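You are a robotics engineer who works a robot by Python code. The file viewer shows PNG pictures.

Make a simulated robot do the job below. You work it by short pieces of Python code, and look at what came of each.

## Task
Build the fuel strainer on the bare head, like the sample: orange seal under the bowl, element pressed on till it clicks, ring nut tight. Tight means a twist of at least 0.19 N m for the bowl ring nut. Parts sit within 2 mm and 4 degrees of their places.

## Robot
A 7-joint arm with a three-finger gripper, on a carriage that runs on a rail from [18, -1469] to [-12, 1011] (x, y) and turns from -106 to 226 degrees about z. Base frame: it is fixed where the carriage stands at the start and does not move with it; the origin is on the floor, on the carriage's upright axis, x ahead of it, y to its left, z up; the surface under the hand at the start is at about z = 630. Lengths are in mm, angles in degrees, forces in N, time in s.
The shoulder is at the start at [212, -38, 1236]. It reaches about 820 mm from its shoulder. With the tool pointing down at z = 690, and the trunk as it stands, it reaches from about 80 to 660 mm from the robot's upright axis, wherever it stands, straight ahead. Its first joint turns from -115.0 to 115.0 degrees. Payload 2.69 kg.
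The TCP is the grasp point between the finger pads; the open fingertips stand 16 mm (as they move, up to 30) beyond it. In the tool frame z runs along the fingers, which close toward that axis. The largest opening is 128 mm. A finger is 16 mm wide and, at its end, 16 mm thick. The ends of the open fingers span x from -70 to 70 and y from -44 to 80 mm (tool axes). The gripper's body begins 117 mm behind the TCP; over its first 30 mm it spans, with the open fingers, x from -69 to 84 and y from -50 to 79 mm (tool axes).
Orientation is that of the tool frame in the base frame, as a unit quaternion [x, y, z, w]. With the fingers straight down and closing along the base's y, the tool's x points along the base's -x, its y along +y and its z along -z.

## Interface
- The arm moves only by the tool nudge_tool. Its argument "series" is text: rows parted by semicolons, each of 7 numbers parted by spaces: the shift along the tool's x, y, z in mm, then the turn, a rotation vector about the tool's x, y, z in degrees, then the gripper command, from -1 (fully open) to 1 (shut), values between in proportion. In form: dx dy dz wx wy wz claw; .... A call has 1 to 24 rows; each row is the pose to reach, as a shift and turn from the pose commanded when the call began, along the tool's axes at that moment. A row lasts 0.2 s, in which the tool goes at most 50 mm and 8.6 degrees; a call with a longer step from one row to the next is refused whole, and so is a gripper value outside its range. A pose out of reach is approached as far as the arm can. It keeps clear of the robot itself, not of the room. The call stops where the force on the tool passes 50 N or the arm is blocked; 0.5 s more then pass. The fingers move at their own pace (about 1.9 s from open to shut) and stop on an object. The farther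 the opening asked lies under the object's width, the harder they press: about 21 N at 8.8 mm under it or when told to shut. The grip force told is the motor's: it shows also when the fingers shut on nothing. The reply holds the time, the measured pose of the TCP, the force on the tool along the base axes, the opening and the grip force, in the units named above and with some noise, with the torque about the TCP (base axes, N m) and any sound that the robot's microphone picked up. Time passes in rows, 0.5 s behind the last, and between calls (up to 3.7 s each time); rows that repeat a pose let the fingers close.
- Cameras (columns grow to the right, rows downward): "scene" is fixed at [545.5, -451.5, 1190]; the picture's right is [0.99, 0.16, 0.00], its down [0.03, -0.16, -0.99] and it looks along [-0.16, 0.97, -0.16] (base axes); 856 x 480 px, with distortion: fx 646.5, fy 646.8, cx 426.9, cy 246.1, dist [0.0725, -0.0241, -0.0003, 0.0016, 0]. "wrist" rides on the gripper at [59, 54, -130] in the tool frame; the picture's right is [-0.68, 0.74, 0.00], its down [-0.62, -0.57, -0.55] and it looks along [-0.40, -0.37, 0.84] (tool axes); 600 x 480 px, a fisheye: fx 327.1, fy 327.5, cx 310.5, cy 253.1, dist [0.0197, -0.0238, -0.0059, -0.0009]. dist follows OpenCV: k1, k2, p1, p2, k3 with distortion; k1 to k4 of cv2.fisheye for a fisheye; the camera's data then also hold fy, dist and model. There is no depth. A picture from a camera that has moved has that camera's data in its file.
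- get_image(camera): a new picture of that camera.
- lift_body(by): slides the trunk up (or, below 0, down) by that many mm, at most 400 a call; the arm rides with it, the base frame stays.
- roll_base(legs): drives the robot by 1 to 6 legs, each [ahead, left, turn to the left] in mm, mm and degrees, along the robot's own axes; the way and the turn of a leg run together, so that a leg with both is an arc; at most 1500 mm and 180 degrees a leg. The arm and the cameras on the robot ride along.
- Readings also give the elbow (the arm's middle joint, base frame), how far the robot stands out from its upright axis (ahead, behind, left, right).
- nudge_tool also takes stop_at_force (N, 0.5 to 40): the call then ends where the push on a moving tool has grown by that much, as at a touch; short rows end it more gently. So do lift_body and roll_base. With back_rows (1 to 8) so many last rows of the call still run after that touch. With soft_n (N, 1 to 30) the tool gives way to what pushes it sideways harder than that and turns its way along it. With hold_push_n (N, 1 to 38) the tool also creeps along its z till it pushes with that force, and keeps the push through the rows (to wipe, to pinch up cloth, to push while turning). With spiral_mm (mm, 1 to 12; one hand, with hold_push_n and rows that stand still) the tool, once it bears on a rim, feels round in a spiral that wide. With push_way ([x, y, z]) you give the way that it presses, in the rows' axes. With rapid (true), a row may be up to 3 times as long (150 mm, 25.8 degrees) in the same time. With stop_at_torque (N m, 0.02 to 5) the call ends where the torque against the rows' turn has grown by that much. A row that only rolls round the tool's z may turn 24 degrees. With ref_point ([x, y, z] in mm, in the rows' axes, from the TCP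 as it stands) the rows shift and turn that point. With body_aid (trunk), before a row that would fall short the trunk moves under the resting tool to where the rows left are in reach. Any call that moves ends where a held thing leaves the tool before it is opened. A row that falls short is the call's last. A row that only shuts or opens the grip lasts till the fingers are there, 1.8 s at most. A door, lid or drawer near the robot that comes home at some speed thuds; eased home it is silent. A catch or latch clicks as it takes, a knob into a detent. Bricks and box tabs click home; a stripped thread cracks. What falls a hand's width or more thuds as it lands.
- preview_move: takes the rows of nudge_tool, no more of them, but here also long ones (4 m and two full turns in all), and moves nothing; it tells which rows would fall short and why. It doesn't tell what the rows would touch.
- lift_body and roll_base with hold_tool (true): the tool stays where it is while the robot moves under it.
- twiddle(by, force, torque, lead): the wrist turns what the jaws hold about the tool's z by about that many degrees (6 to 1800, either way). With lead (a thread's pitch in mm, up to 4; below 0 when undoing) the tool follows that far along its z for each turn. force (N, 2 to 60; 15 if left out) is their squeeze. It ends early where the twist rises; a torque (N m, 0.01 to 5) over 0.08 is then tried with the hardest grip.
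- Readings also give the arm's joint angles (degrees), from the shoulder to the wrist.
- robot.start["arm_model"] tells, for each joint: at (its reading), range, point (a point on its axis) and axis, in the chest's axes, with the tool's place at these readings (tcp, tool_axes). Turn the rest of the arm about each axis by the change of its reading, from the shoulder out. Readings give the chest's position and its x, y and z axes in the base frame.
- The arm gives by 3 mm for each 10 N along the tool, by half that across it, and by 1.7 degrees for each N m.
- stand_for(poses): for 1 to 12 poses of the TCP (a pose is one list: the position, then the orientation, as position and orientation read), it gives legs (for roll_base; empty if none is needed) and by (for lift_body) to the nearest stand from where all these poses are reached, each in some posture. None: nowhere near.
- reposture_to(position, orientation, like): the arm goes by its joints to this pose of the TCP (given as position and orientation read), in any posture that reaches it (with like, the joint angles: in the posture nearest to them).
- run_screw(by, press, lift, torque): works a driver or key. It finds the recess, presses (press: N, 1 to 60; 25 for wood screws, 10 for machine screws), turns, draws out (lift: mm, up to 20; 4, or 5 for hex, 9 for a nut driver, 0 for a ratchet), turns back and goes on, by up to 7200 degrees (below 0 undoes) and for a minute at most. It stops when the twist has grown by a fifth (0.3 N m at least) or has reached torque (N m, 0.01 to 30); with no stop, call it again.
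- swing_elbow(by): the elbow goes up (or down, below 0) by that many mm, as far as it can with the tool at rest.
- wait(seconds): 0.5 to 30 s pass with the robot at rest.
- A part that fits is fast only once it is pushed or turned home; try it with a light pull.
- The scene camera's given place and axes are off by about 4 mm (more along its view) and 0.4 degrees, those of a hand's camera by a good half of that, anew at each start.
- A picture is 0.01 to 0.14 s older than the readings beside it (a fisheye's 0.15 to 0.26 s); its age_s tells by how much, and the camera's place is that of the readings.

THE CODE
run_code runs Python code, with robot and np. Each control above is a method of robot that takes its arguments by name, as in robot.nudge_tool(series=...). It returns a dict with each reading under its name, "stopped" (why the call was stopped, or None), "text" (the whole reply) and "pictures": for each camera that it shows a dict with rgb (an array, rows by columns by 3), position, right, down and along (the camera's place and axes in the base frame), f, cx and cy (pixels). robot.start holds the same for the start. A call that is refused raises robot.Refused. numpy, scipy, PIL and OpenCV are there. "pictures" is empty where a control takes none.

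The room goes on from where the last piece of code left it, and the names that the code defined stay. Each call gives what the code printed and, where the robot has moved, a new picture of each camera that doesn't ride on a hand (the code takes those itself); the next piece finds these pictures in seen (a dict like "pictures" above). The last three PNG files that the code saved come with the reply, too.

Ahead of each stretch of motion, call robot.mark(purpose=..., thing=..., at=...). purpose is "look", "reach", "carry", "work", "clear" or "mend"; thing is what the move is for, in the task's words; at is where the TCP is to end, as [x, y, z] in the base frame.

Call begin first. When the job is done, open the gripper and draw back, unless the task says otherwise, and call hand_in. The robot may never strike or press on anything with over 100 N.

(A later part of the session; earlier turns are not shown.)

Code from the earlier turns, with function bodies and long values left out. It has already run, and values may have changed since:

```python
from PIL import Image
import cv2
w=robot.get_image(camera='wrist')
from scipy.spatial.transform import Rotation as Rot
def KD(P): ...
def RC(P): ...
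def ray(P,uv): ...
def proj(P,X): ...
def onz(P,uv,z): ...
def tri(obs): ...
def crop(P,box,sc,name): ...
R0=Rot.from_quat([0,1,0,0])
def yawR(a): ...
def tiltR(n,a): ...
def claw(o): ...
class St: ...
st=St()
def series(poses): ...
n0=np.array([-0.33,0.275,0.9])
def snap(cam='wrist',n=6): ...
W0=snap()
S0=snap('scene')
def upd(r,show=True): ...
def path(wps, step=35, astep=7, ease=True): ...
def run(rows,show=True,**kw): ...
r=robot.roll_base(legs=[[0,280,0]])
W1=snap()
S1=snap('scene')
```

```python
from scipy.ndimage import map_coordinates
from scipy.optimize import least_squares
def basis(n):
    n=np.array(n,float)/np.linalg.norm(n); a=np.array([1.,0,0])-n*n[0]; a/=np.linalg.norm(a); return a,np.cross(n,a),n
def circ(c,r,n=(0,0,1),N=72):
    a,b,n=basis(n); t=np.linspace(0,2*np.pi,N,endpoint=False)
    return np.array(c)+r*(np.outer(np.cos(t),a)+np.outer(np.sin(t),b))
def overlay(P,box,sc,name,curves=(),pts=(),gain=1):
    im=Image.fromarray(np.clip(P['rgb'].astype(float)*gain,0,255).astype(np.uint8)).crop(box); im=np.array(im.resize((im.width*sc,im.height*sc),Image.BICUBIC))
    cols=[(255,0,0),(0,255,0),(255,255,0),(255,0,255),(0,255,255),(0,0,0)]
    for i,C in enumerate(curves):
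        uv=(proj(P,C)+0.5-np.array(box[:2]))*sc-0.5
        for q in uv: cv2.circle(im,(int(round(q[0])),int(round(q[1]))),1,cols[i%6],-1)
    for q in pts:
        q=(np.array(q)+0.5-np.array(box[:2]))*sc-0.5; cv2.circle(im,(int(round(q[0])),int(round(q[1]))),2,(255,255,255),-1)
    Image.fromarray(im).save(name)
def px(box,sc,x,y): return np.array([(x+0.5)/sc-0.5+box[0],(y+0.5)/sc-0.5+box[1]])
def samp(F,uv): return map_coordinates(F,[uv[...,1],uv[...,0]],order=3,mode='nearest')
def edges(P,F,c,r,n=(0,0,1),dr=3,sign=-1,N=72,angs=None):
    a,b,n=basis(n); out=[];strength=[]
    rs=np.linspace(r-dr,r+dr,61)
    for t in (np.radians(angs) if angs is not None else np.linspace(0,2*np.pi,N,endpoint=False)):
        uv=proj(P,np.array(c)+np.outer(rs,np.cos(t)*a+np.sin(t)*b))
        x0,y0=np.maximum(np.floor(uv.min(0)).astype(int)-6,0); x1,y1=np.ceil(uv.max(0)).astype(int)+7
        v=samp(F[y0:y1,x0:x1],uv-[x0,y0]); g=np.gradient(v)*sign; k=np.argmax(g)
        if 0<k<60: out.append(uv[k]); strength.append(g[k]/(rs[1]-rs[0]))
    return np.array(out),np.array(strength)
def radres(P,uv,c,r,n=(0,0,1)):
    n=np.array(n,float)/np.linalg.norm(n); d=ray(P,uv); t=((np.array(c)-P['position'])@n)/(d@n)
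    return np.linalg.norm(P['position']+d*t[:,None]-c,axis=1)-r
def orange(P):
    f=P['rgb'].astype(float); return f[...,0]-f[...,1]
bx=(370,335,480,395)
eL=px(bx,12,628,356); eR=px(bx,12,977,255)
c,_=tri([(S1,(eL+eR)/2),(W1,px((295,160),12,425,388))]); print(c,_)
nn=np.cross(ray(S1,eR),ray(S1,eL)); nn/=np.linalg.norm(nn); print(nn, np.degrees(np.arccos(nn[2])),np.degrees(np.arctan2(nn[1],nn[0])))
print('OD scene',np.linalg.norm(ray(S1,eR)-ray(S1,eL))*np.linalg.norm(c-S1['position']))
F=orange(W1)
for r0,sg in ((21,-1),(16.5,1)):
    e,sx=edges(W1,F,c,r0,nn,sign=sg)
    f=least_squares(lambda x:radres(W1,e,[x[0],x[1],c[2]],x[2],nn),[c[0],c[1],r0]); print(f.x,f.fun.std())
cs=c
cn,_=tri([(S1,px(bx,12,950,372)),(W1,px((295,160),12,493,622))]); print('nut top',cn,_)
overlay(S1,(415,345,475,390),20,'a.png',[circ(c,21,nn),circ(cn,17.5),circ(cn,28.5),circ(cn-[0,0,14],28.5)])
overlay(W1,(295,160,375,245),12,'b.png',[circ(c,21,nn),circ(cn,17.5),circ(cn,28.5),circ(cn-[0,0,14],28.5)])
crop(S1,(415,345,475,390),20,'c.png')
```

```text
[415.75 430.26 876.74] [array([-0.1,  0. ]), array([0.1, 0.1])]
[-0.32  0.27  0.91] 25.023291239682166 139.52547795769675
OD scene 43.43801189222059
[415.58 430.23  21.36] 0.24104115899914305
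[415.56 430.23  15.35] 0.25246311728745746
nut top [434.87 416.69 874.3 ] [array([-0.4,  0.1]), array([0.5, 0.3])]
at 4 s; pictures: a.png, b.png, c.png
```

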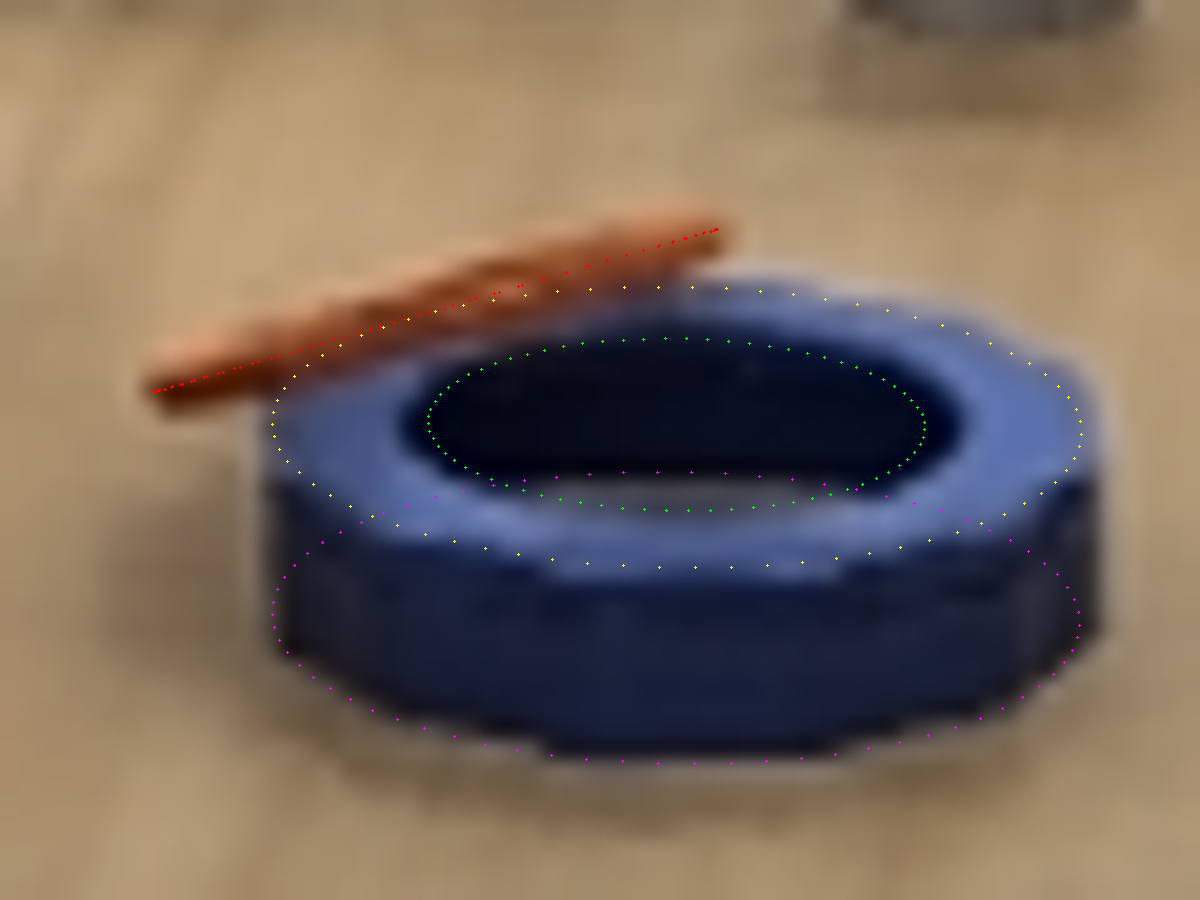

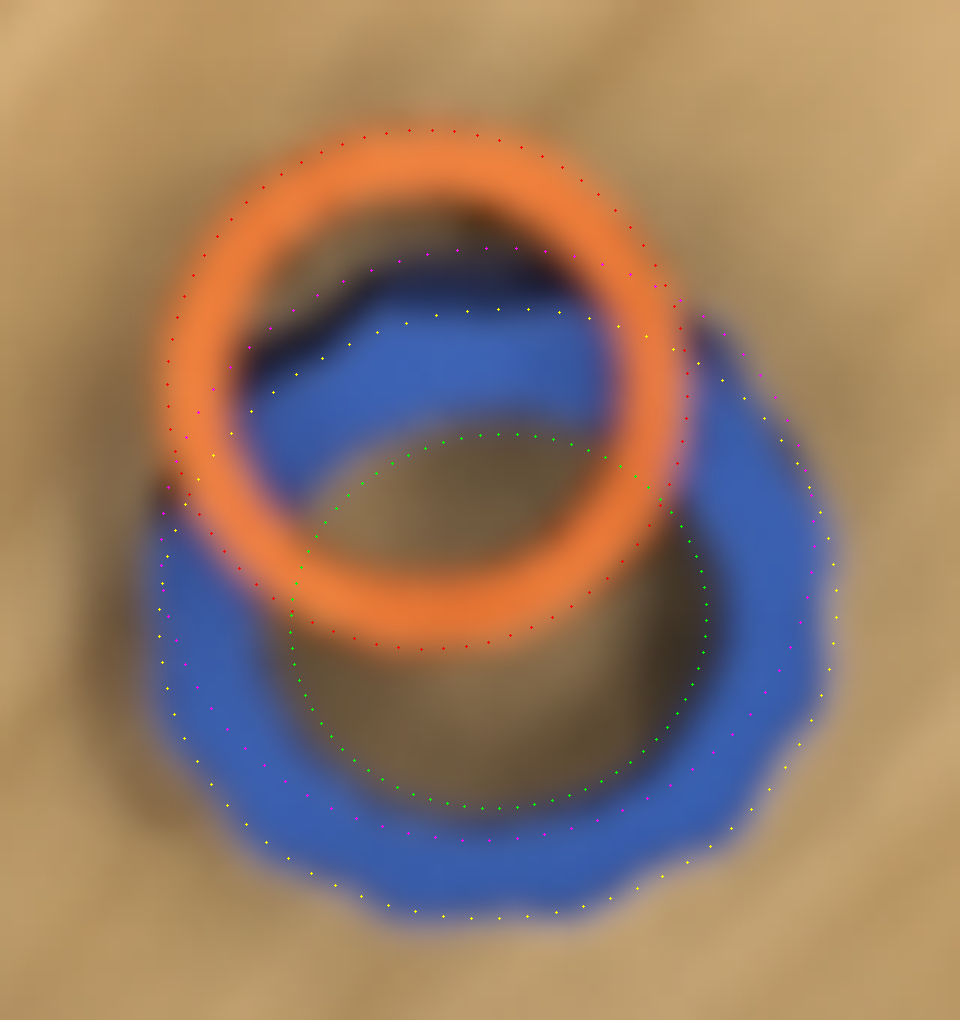

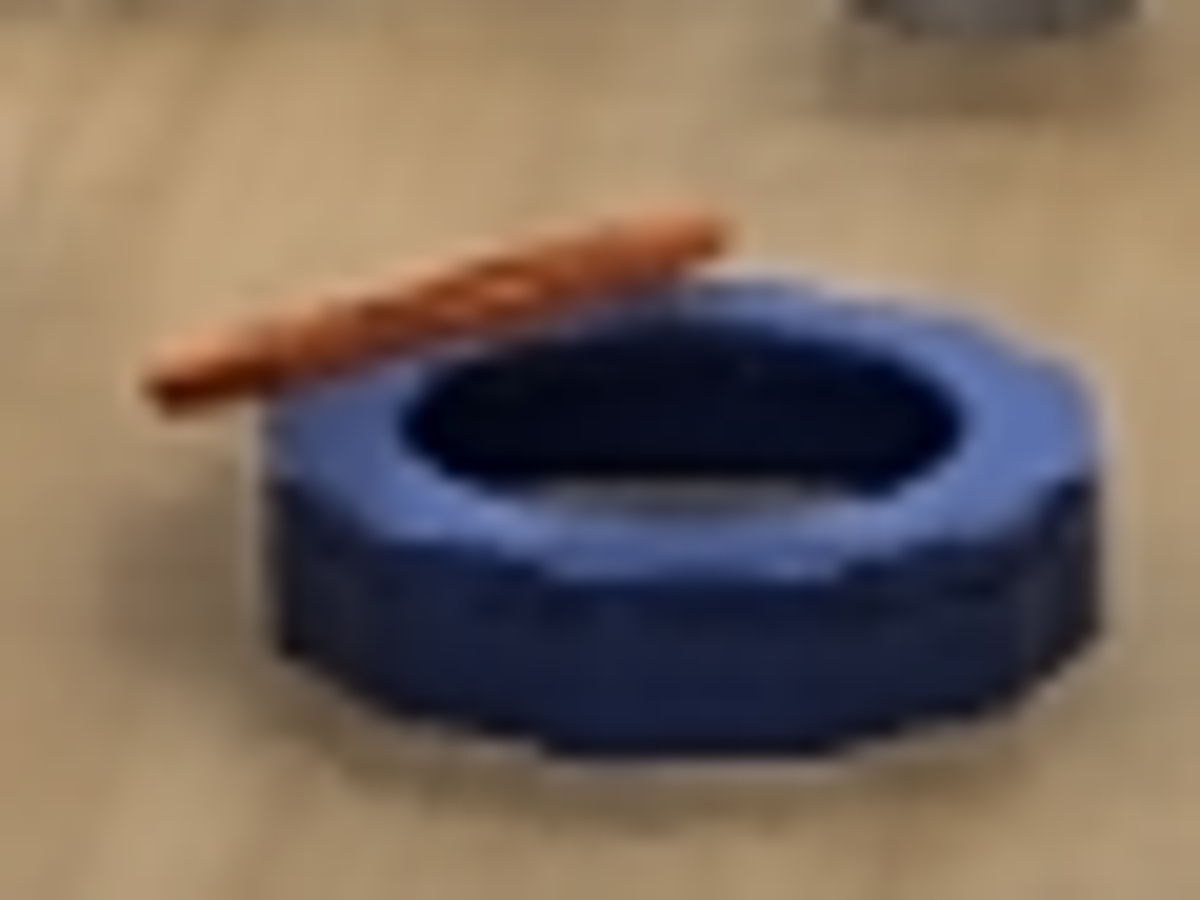

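```python
n1=np.array([-0.32,0.23,0.92]);n1/=np.linalg.norm(n1)
Rs=tiltR(n1,-5); cs=np.array([415.6,430.2,876.7])
rows=path([(cs+n1*85,Rs,56)],step=25,astep=5)
pv=robot.preview_move(series=series(rows+[(cs+n1*28,Rs,56)])); print(pv['text'])
crop(S0,(470,100,730,210),5,'f.png')
if 'every row' in pv['text']:
    robot.mark(purpose='reach',thing='orange seal',at=list(cs+n1*28))
    r=run(rows)
    W2=snap(); S2=snap('scene')
    crop(W2,(0,0,600,480),2,'w.png'); crop(S2,(320,200,520,400),5,'s.png')
```

```text
every row is in reach
time: 5.7
position: [389.3, 449.3, 955.7]
orientation: [0.043, 0.979, -0.11, 0.168]
ft_force: [0.2, 0.0, 0.5]
ft_torque: [-0.01, -0.01, 0.02]
opening: 56.3
gripper_force: 0.0
joint angles: [16.2, -87.6, 43.3, 128.3, -64.1, 31.0, 123.2]
elbow: [277.1, 444.2, 1439.9]
joints allow a turn about the tool's z of: [90.0, -330.0]
trunk travel left (down, up): [-872.0, 118.0]
robot x, y, heading: [-2.4, 274.8, 0.1]
stands out: [440.0, 219.0, 943.0, 1959.0]
chest position: [-2.2, 279.2, 1254.7]
chest axes: [[1.0, 0.0031, 0.0001], [-0.0031, 1.0, -0.0004], [-0.0001, 0.0004, 1.0]]
cmd [388.42 449.73 954.83] meas-cmd [ 0.88 -0.43  0.87] rot err [ 0.02  0.02 -0.03]
at 6 s; pictures: scene, f.png, w.png, s.png
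```

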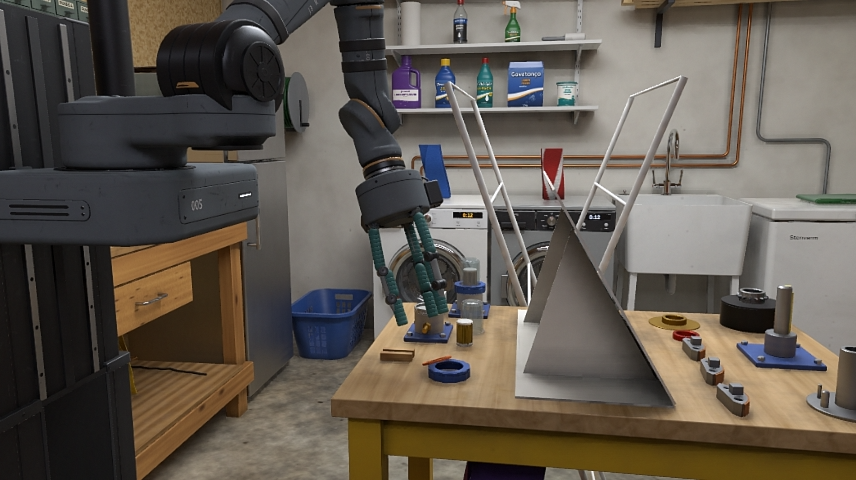

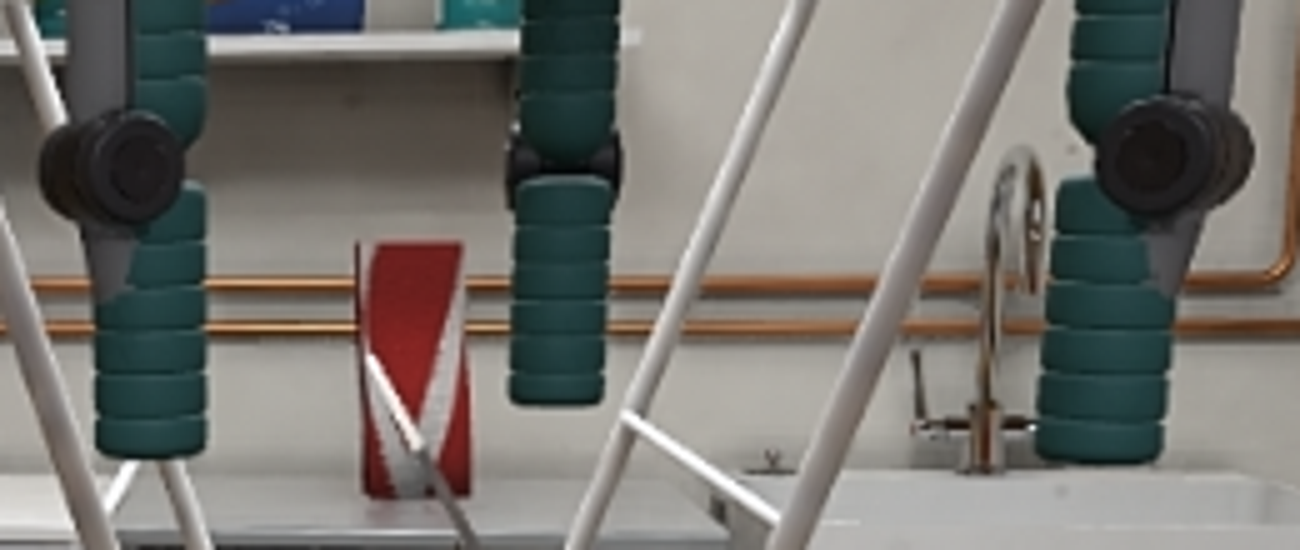

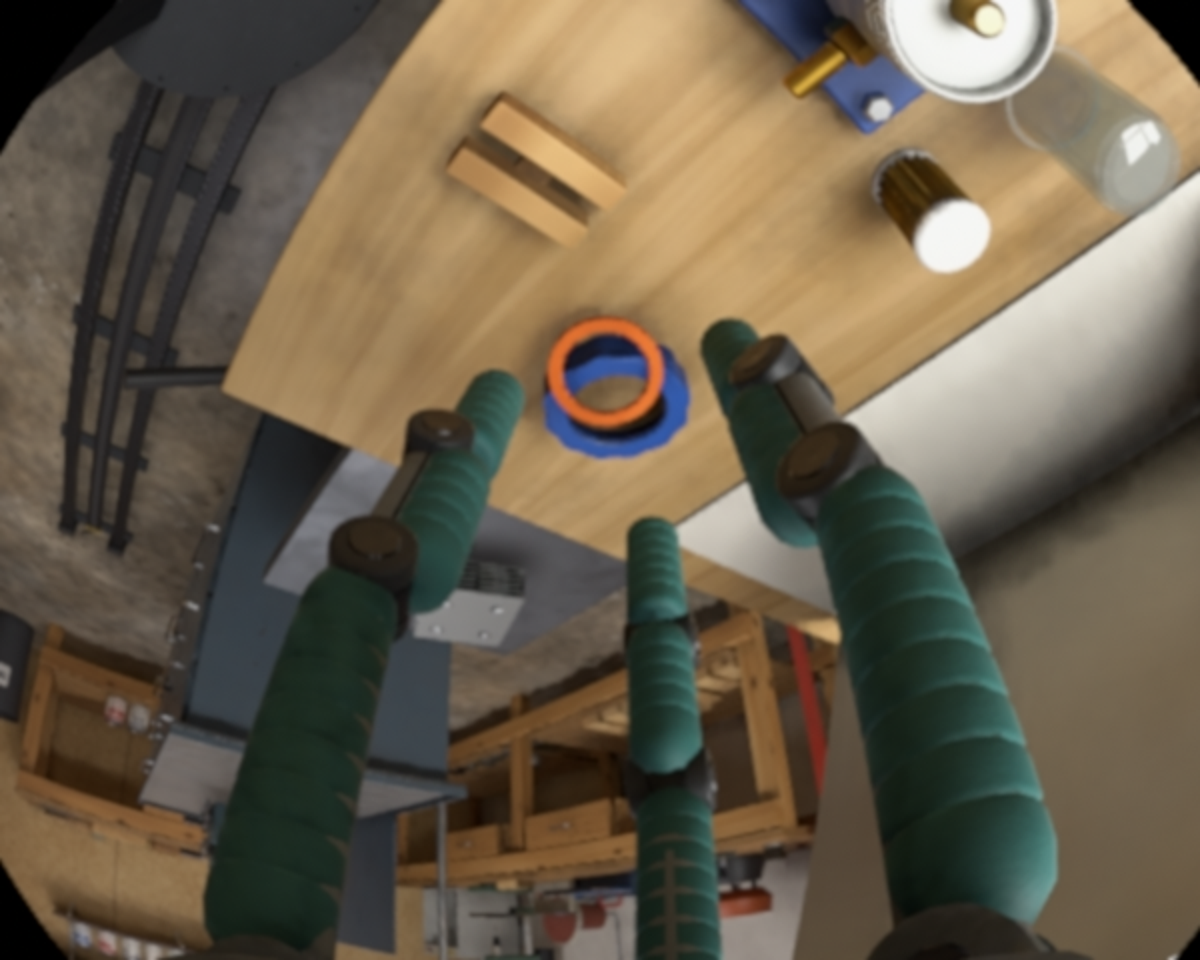

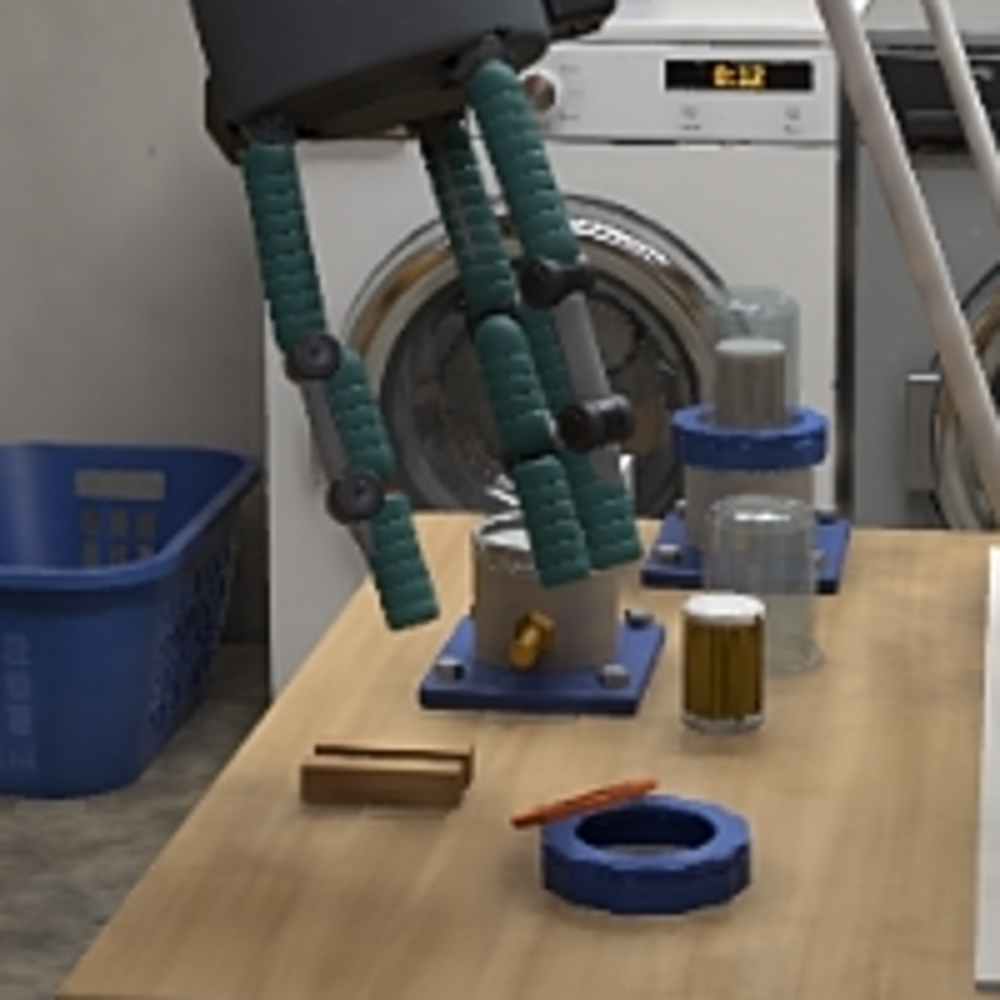

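```python
def tips(P,ext,o=None,pose=None,r=8):
    p,R=pose or P['meas']; o=P['open'] if o is None else o
    return [p+R.apply(circ([(o/2+8)*np.cos(a),(o/2+8)*np.sin(a),ext],r,N=36)) for a in np.radians([90,210,330])]
for P in (W0,W1,W2):
    p,R=P['meas']; print(R.inv().apply(P['position']-p), R.inv().apply(P['along'])*100,R.inv().apply(P['right'])*100)
def fitring(Ps,c,n,ro=21.3,ri=15.5,it=2):
    x=np.r_[c,n[0]/n[2],n[1]/n[2],ro,ri]
    for k in range(it):
        n=np.r_[x[3:5],1]; data=[]
        for P in Ps:
            F=orange(P)
            for j,sg in ((5,-1),(6,1)):
                e,sx=edges(P,F,x[:3],x[j],n,sign=sg,dr=3 if k==0 else 1.5); data.append((P,e,j))
        f=least_squares(lambda x:np.concatenate([radres(P,e,x[:3],x[j],np.r_[x[3:5],1]) for P,e,j in data]),x,loss='soft_l1',f_scale=0.3); x=f.x
    n=np.r_[x[3:5],1];n/=np.linalg.norm(n)
    return x[:3],n,x[5:],f.fun.std()
c,_=tri([(W1,proj(W1,cs)),(W2,(302.5,186))]); print(c,_)
cs2,n2,rr,sd=fitring([W1,W2],c,n1,it=3); print(cs2,n2*100,rr,sd,np.degrees(np.arccos(n2[2])))
overlay(W2,(215,140,395,290),7,'a.png',tips(W2,29)+[circ(cs2,rr[0],n2),circ(cs2,rr[1],n2)])
overlay(S2,(385,285,475,385),12,'b.png',tips(S2,29)+[circ(cs2,rr[0],n2)])
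overlay(W1,(130,100,470,380),4,'c.png',tips(W1,16))
```

```text
[  57.7   54.6 -131.9] [-40.4  -37.07  83.63] [-67.78  73.53  -0.15]
[  59.41   53.86 -129.85] [-40.53 -36.97  83.61] [-67.61  73.68  -0.19]
[  59.09   52.59 -131.  ] [-40.29 -37.05  83.68] [-67.48  73.79   0.18]
[408.49 432.06 891.88] [array([-3.9,  0.5]), array([ 5.5, -0.5])]
[408.51 432.27 893.24] [-8.67  4.54 99.52] [23.24 17.47] 0.6281826747468808 5.614889208257457
at 6 s; pictures: a.png, b.png, c.png
```

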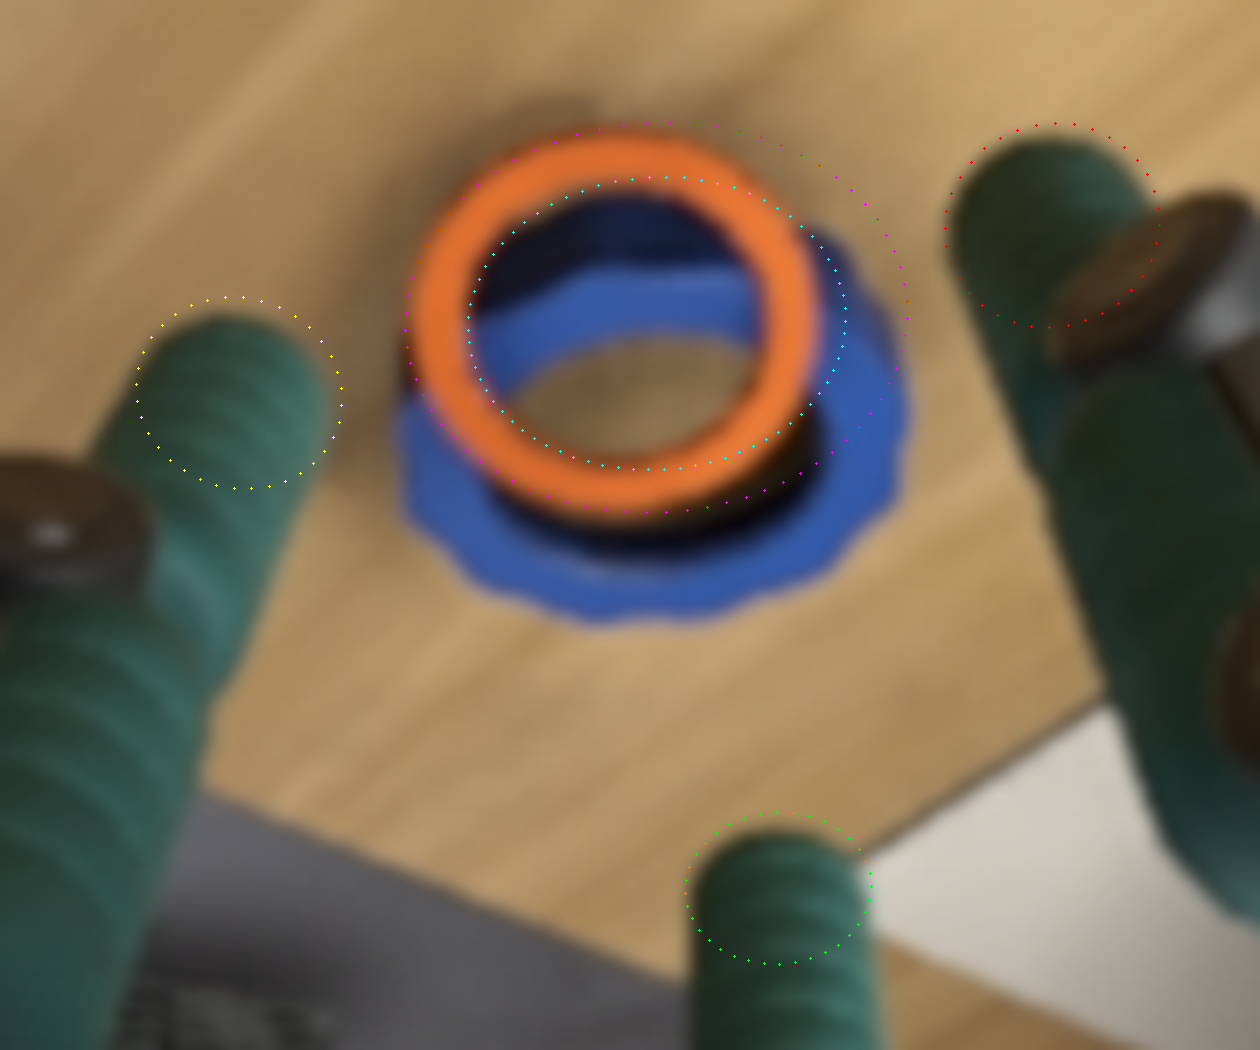

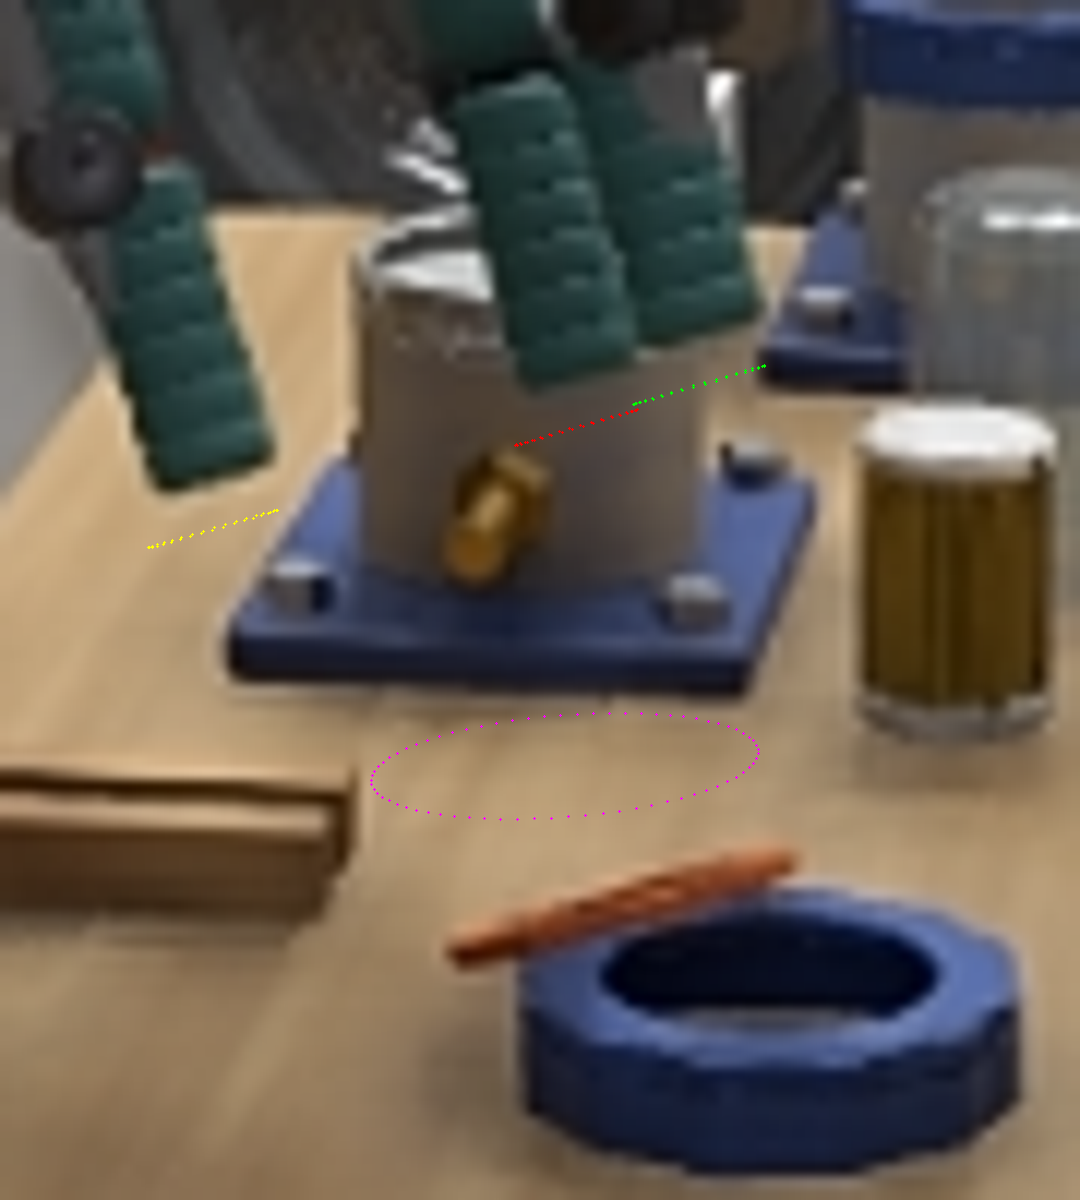

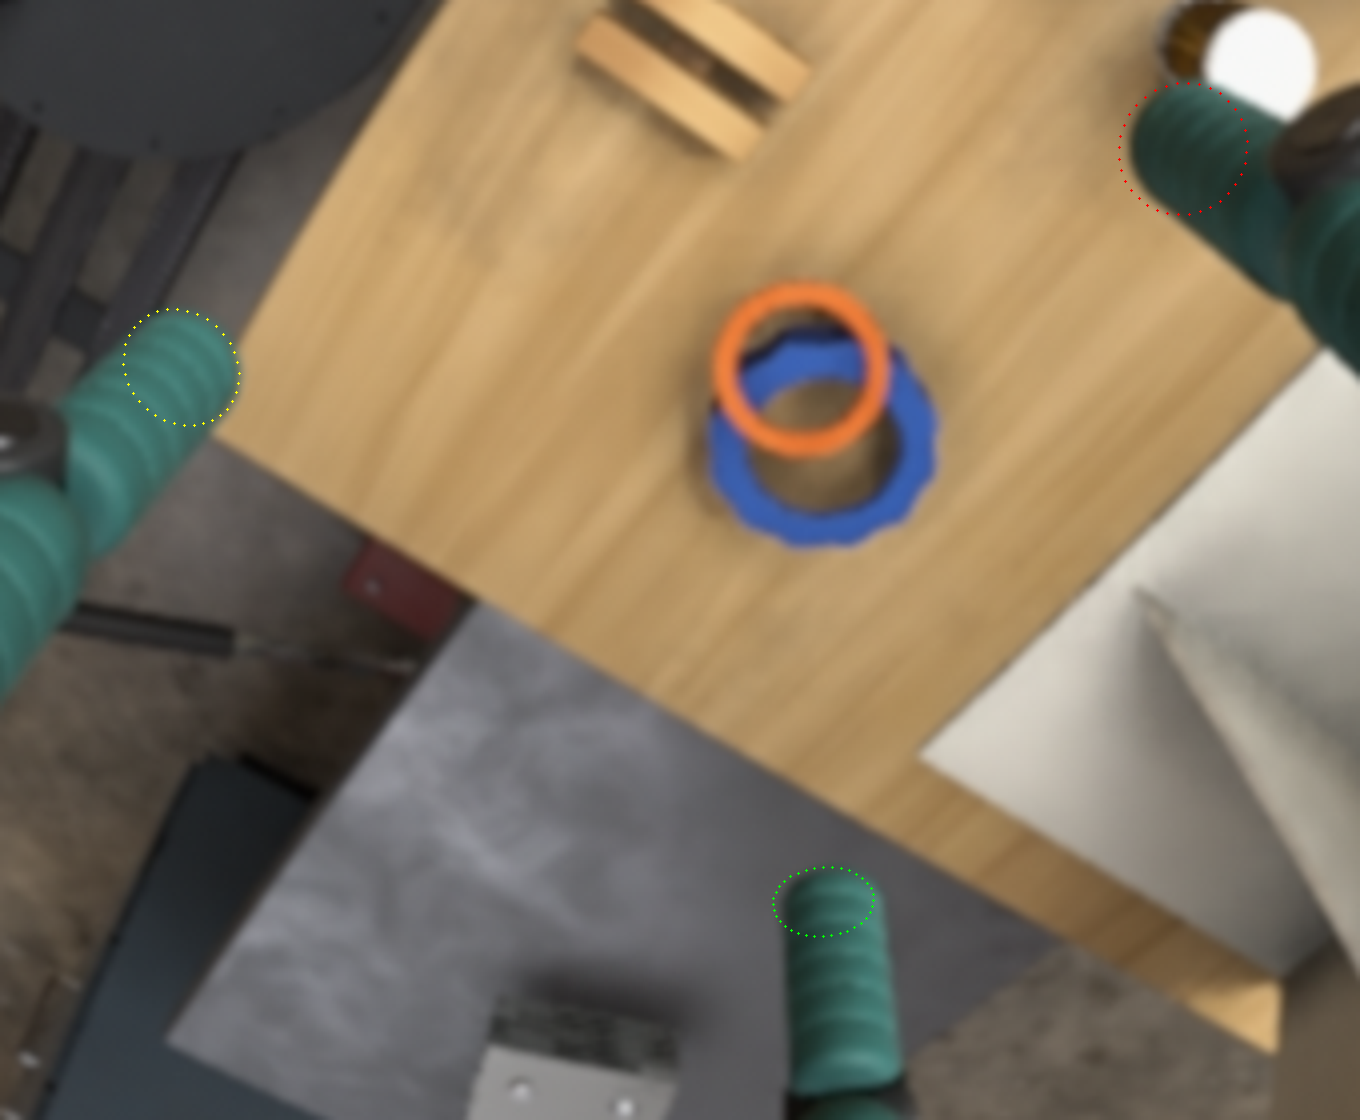

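```python
W2b=snap(); S2b=snap('scene')
print(W2['position'],W2b['position'],W2['along']*100,W2b['along']*100,W2b['age_s'])
def cen(P,thr=75):
    F=orange(P); m=(F>thr); n,l,s,cc=cv2.connectedComponentsWithStats(m.astype(np.uint8)); k=1+np.argmax(s[1:,4]); return cc[k],s[k]
print(cen(W2),cen(W2b), proj(W2b,cs))
print(np.abs(S2['rgb'].astype(float)-S2b['rgb']).max())
overlay(W2b,(215,140,395,290),7,'a.png',tips(W2b,29)+[circ(cs,21.3,n1)])
overlay(S2b,(385,285,475,385),12,'b.png',tips(S2b,29)+[circ(cs,21.3,n1)])
overlay(S0,(470,140,730,210),5,'c.png',tips(S0,16))
```

```text
[ 298.3  533.3 1045.6] [ 298.3  533.3 1045.6] [ 60.1  -57.14 -55.87] [ 60.1  -57.14 -55.87] 0.222
(array([302.35, 184.79]), array([274, 159,  57,  54, 998], dtype=int32)) (array([302.29, 184.84]), array([ 274,  159,   57,   54, 1010], dtype=int32)) [312.04 176.56]
2.0
at 6 s; pictures: a.png, b.png, c.png
```

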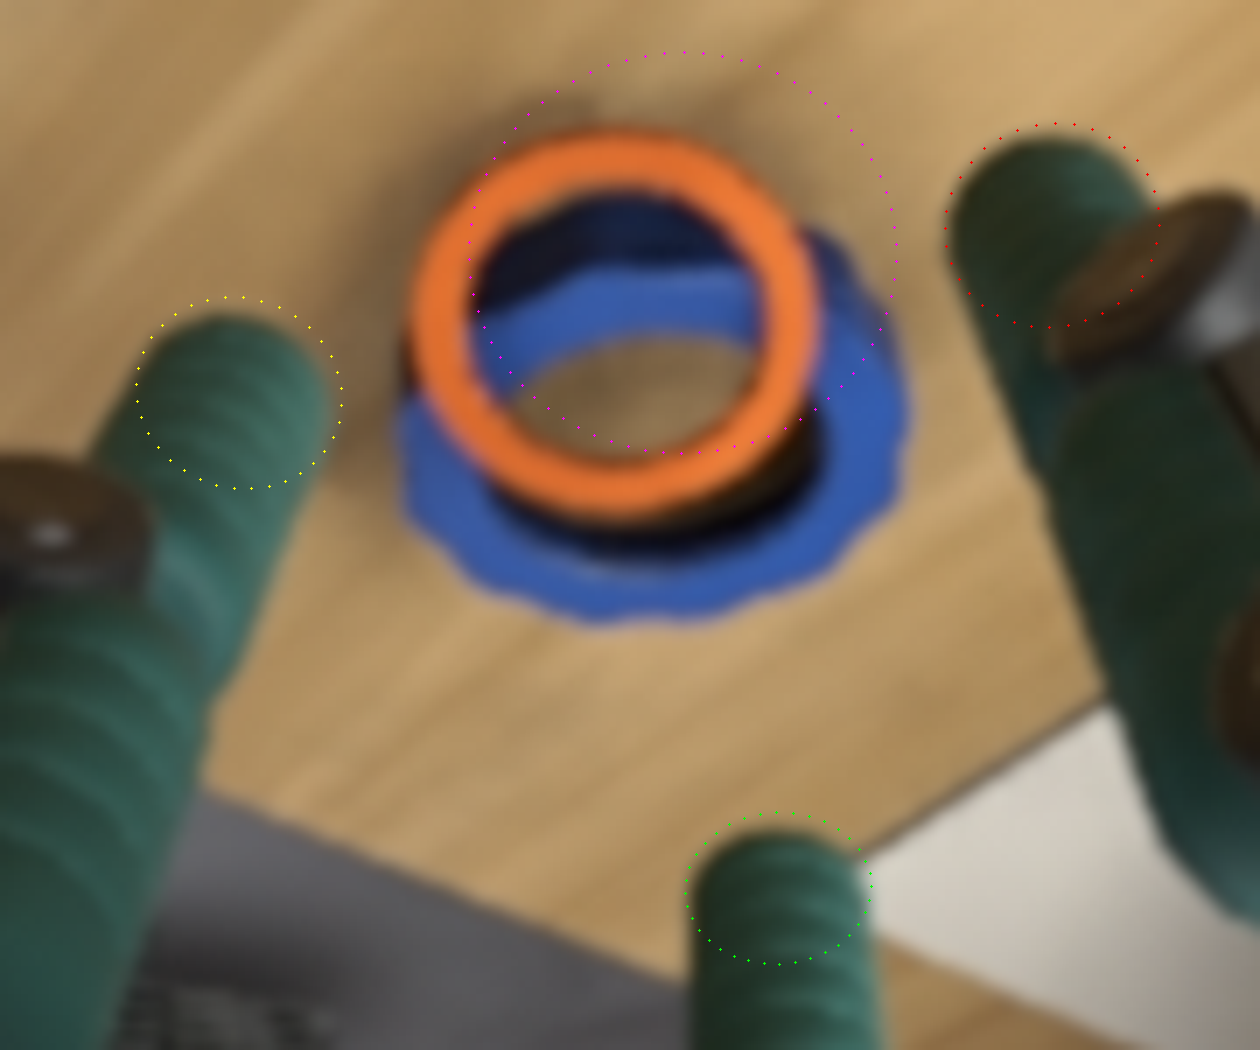

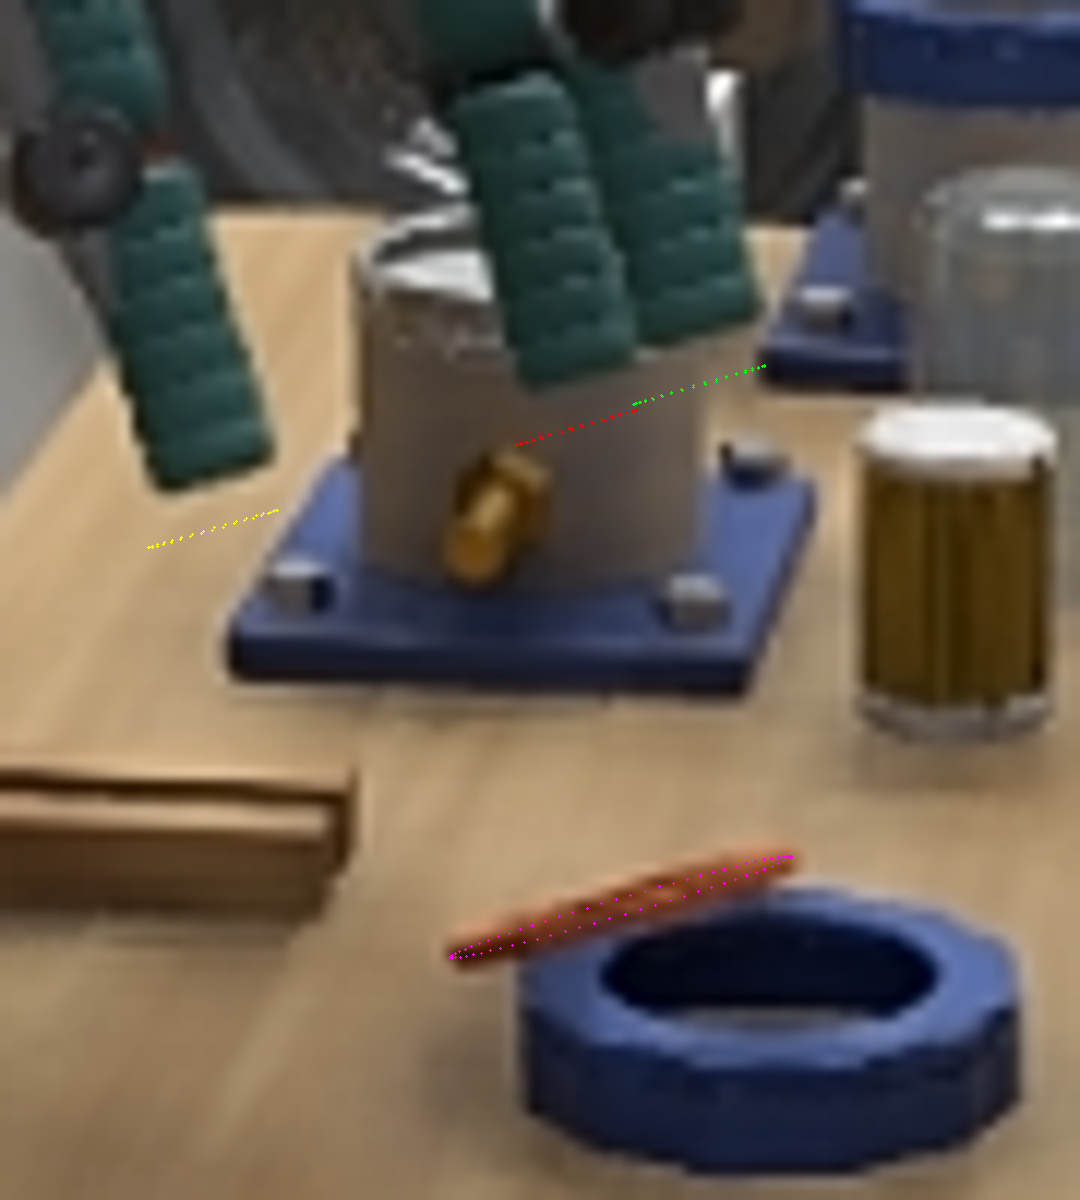

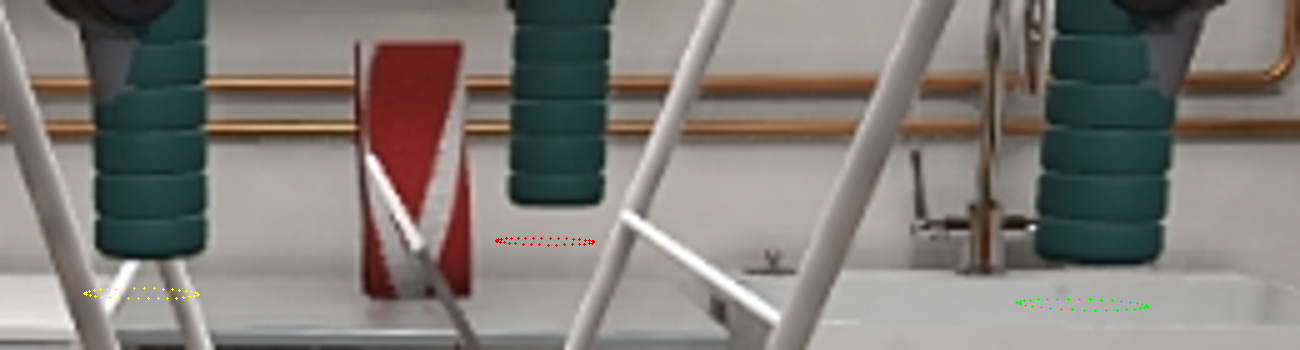

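```python
MP=np.array([58.96,54.08,-130.2])
al=np.array([-0.4041,-0.3703,0.8364]); rt=np.array([-0.6758,0.7371,0]); al/=np.linalg.norm(al); rt-=al*(al@rt); rt/=np.linalg.norm(rt)
MR=np.array([rt,np.cross(al,rt),al])
def mk(P,pos,M):
    Q=dict(P);Q['position']=np.array(pos,float);Q['right'],Q['down'],Q['along']=M;return Q
def toolcam(P,m): return mk(P,MP+m[:3],Rot.from_rotvec(m[3:6],degrees=True).apply(MR))
def sil(T,uv,ctr,ext,rad=8,rr=1.3):
    d=ray(T,uv); t0=(ext-T['position'][2])/d[:,2]
    ts=t0[:,None]+np.linspace(-50,8,233)[None]; X=T['position']+d[:,None]*ts[...,None]
    q1=np.linalg.norm(X[...,:2]-ctr,axis=-1)-(rad-rr); q2=X[...,2]-(ext-rr)
    sd=np.minimum(np.maximum(q1,q2),0)+np.hypot(np.maximum(q1,0),np.maximum(q2,0))-rr
    return sd.min(1)
from skimage import measure
```

```text
Traceback (most recent call last):
  File "code11", line 14, in <module>
    from skimage import measure
ModuleNotFoundError: No module named 'skimage'
at 6 s; pictures: none, as the robot has not moved
```

```python
FA=np.radians([90,210,330])
def fc(o,k): return (o/2+8)*np.array([np.cos(FA[k]),np.sin(FA[k])])
def colgrad(P,uv):
    x0,y0=np.maximum(np.floor(uv.min(0)).astype(int)-6,0); x1,y1=np.ceil(uv.max(0)).astype(int)+7
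    v=np.stack([samp(P['rgb'][y0:y1,x0:x1,c].astype(float),uv-[x0,y0]) for c in range(3)],-1)
    return np.linalg.norm(np.gradient(v,axis=0),axis=1)
def finger_edges(P,m,o,ext,L=16,sr=4):
    T=toolcam(P,m); out=[]
    for k in range(3):
        c=fc(o,k); pts=np.vstack([circ([*c,ext-0.4],7.6),circ([*c,ext-40],8)])
        h=cv2.convexHull(proj(T,pts).astype(np.float32))[:,0].astype(float); h=np.vstack([h,h[:1]])
        s=np.r_[0,np.cumsum(np.linalg.norm(np.diff(h,axis=0),axis=1))]; u=np.arange(0,s[-1],1.5)
        q=np.c_[np.interp(u,s,h[:,0]),np.interp(u,s,h[:,1])]; tg=np.roll(q,-1,0)-np.roll(q,1,0); nr=np.c_[tg[:,1],-tg[:,0]]; nr/=np.linalg.norm(nr,axis=1)[:,None]
        a=proj(T,[*c,ext]); b=proj(T,[*c,ext-L]); keep=((q-b)@(a-b))>0
        E=[]
        for p,n in zip(q[keep],nr[keep]):
            uv=p+np.outer(np.linspace(-sr,sr,81),n); g=colgrad(P,uv); j=np.argmax(g)
            if 0<j<80 and g[j]/(2*sr/80)>8: E.append(uv[j])
        out.append(np.array(E))
    return out
m=np.zeros(6)
FE=[(W0,128.,finger_edges(W0,m,128,16,L=12)),(W1,128.,finger_edges(W1,m,128,16,L=12)),(W2b,56.2,finger_edges(W2b,m,56.2,28,L=12))]
def fres(x):
    m=x[:6]; out=[]
    for P,o,E in FE:
        T=toolcam(P,m)
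        for k in range(3):
            if len(E[k]): out.append(sil(T,E[k],fc(o+x[9],k),x[6] if o>100 else x[7],x[8])/0.3)
    return np.concatenate(out+[m[:3]/2,m[3:]/0.23,[(x[6]-16)/0.3,x[9]/1.0]])
f=least_squares(fres,np.r_[m,16,28,8,0],loss='soft_l1',diff_step=None,x_scale=1.0); print(f.x,f.fun[:-8].std()*0.3)
print(np.sqrt(np.diag(np.linalg.inv(f.jac.T@f.jac))))
xf=f.x
T=toolcam(W2b,xf[:6])
overlay(T,(215,140,395,290),7,'a.png',[circ([*fc(56.2+xf[9],k),xf[7]-0.4],xf[8]-0.4) for k in range(3)],pts=np.vstack(FE[2][2]))
crop(W2b,(360,0,600,150),6,'b.png'); crop(W2b,(200,30,340,140),8,'c.png')
```

```text
[ 0.2  -0.69 -0.04 -0.    0.02  0.3  16.   29.17  7.83  0.48] 0.2741472769867803
[0.32 0.49 0.43 0.17 0.1  0.05 0.3  0.34 0.03 0.21]
at 6 s; pictures: a.png, b.png, c.png
```

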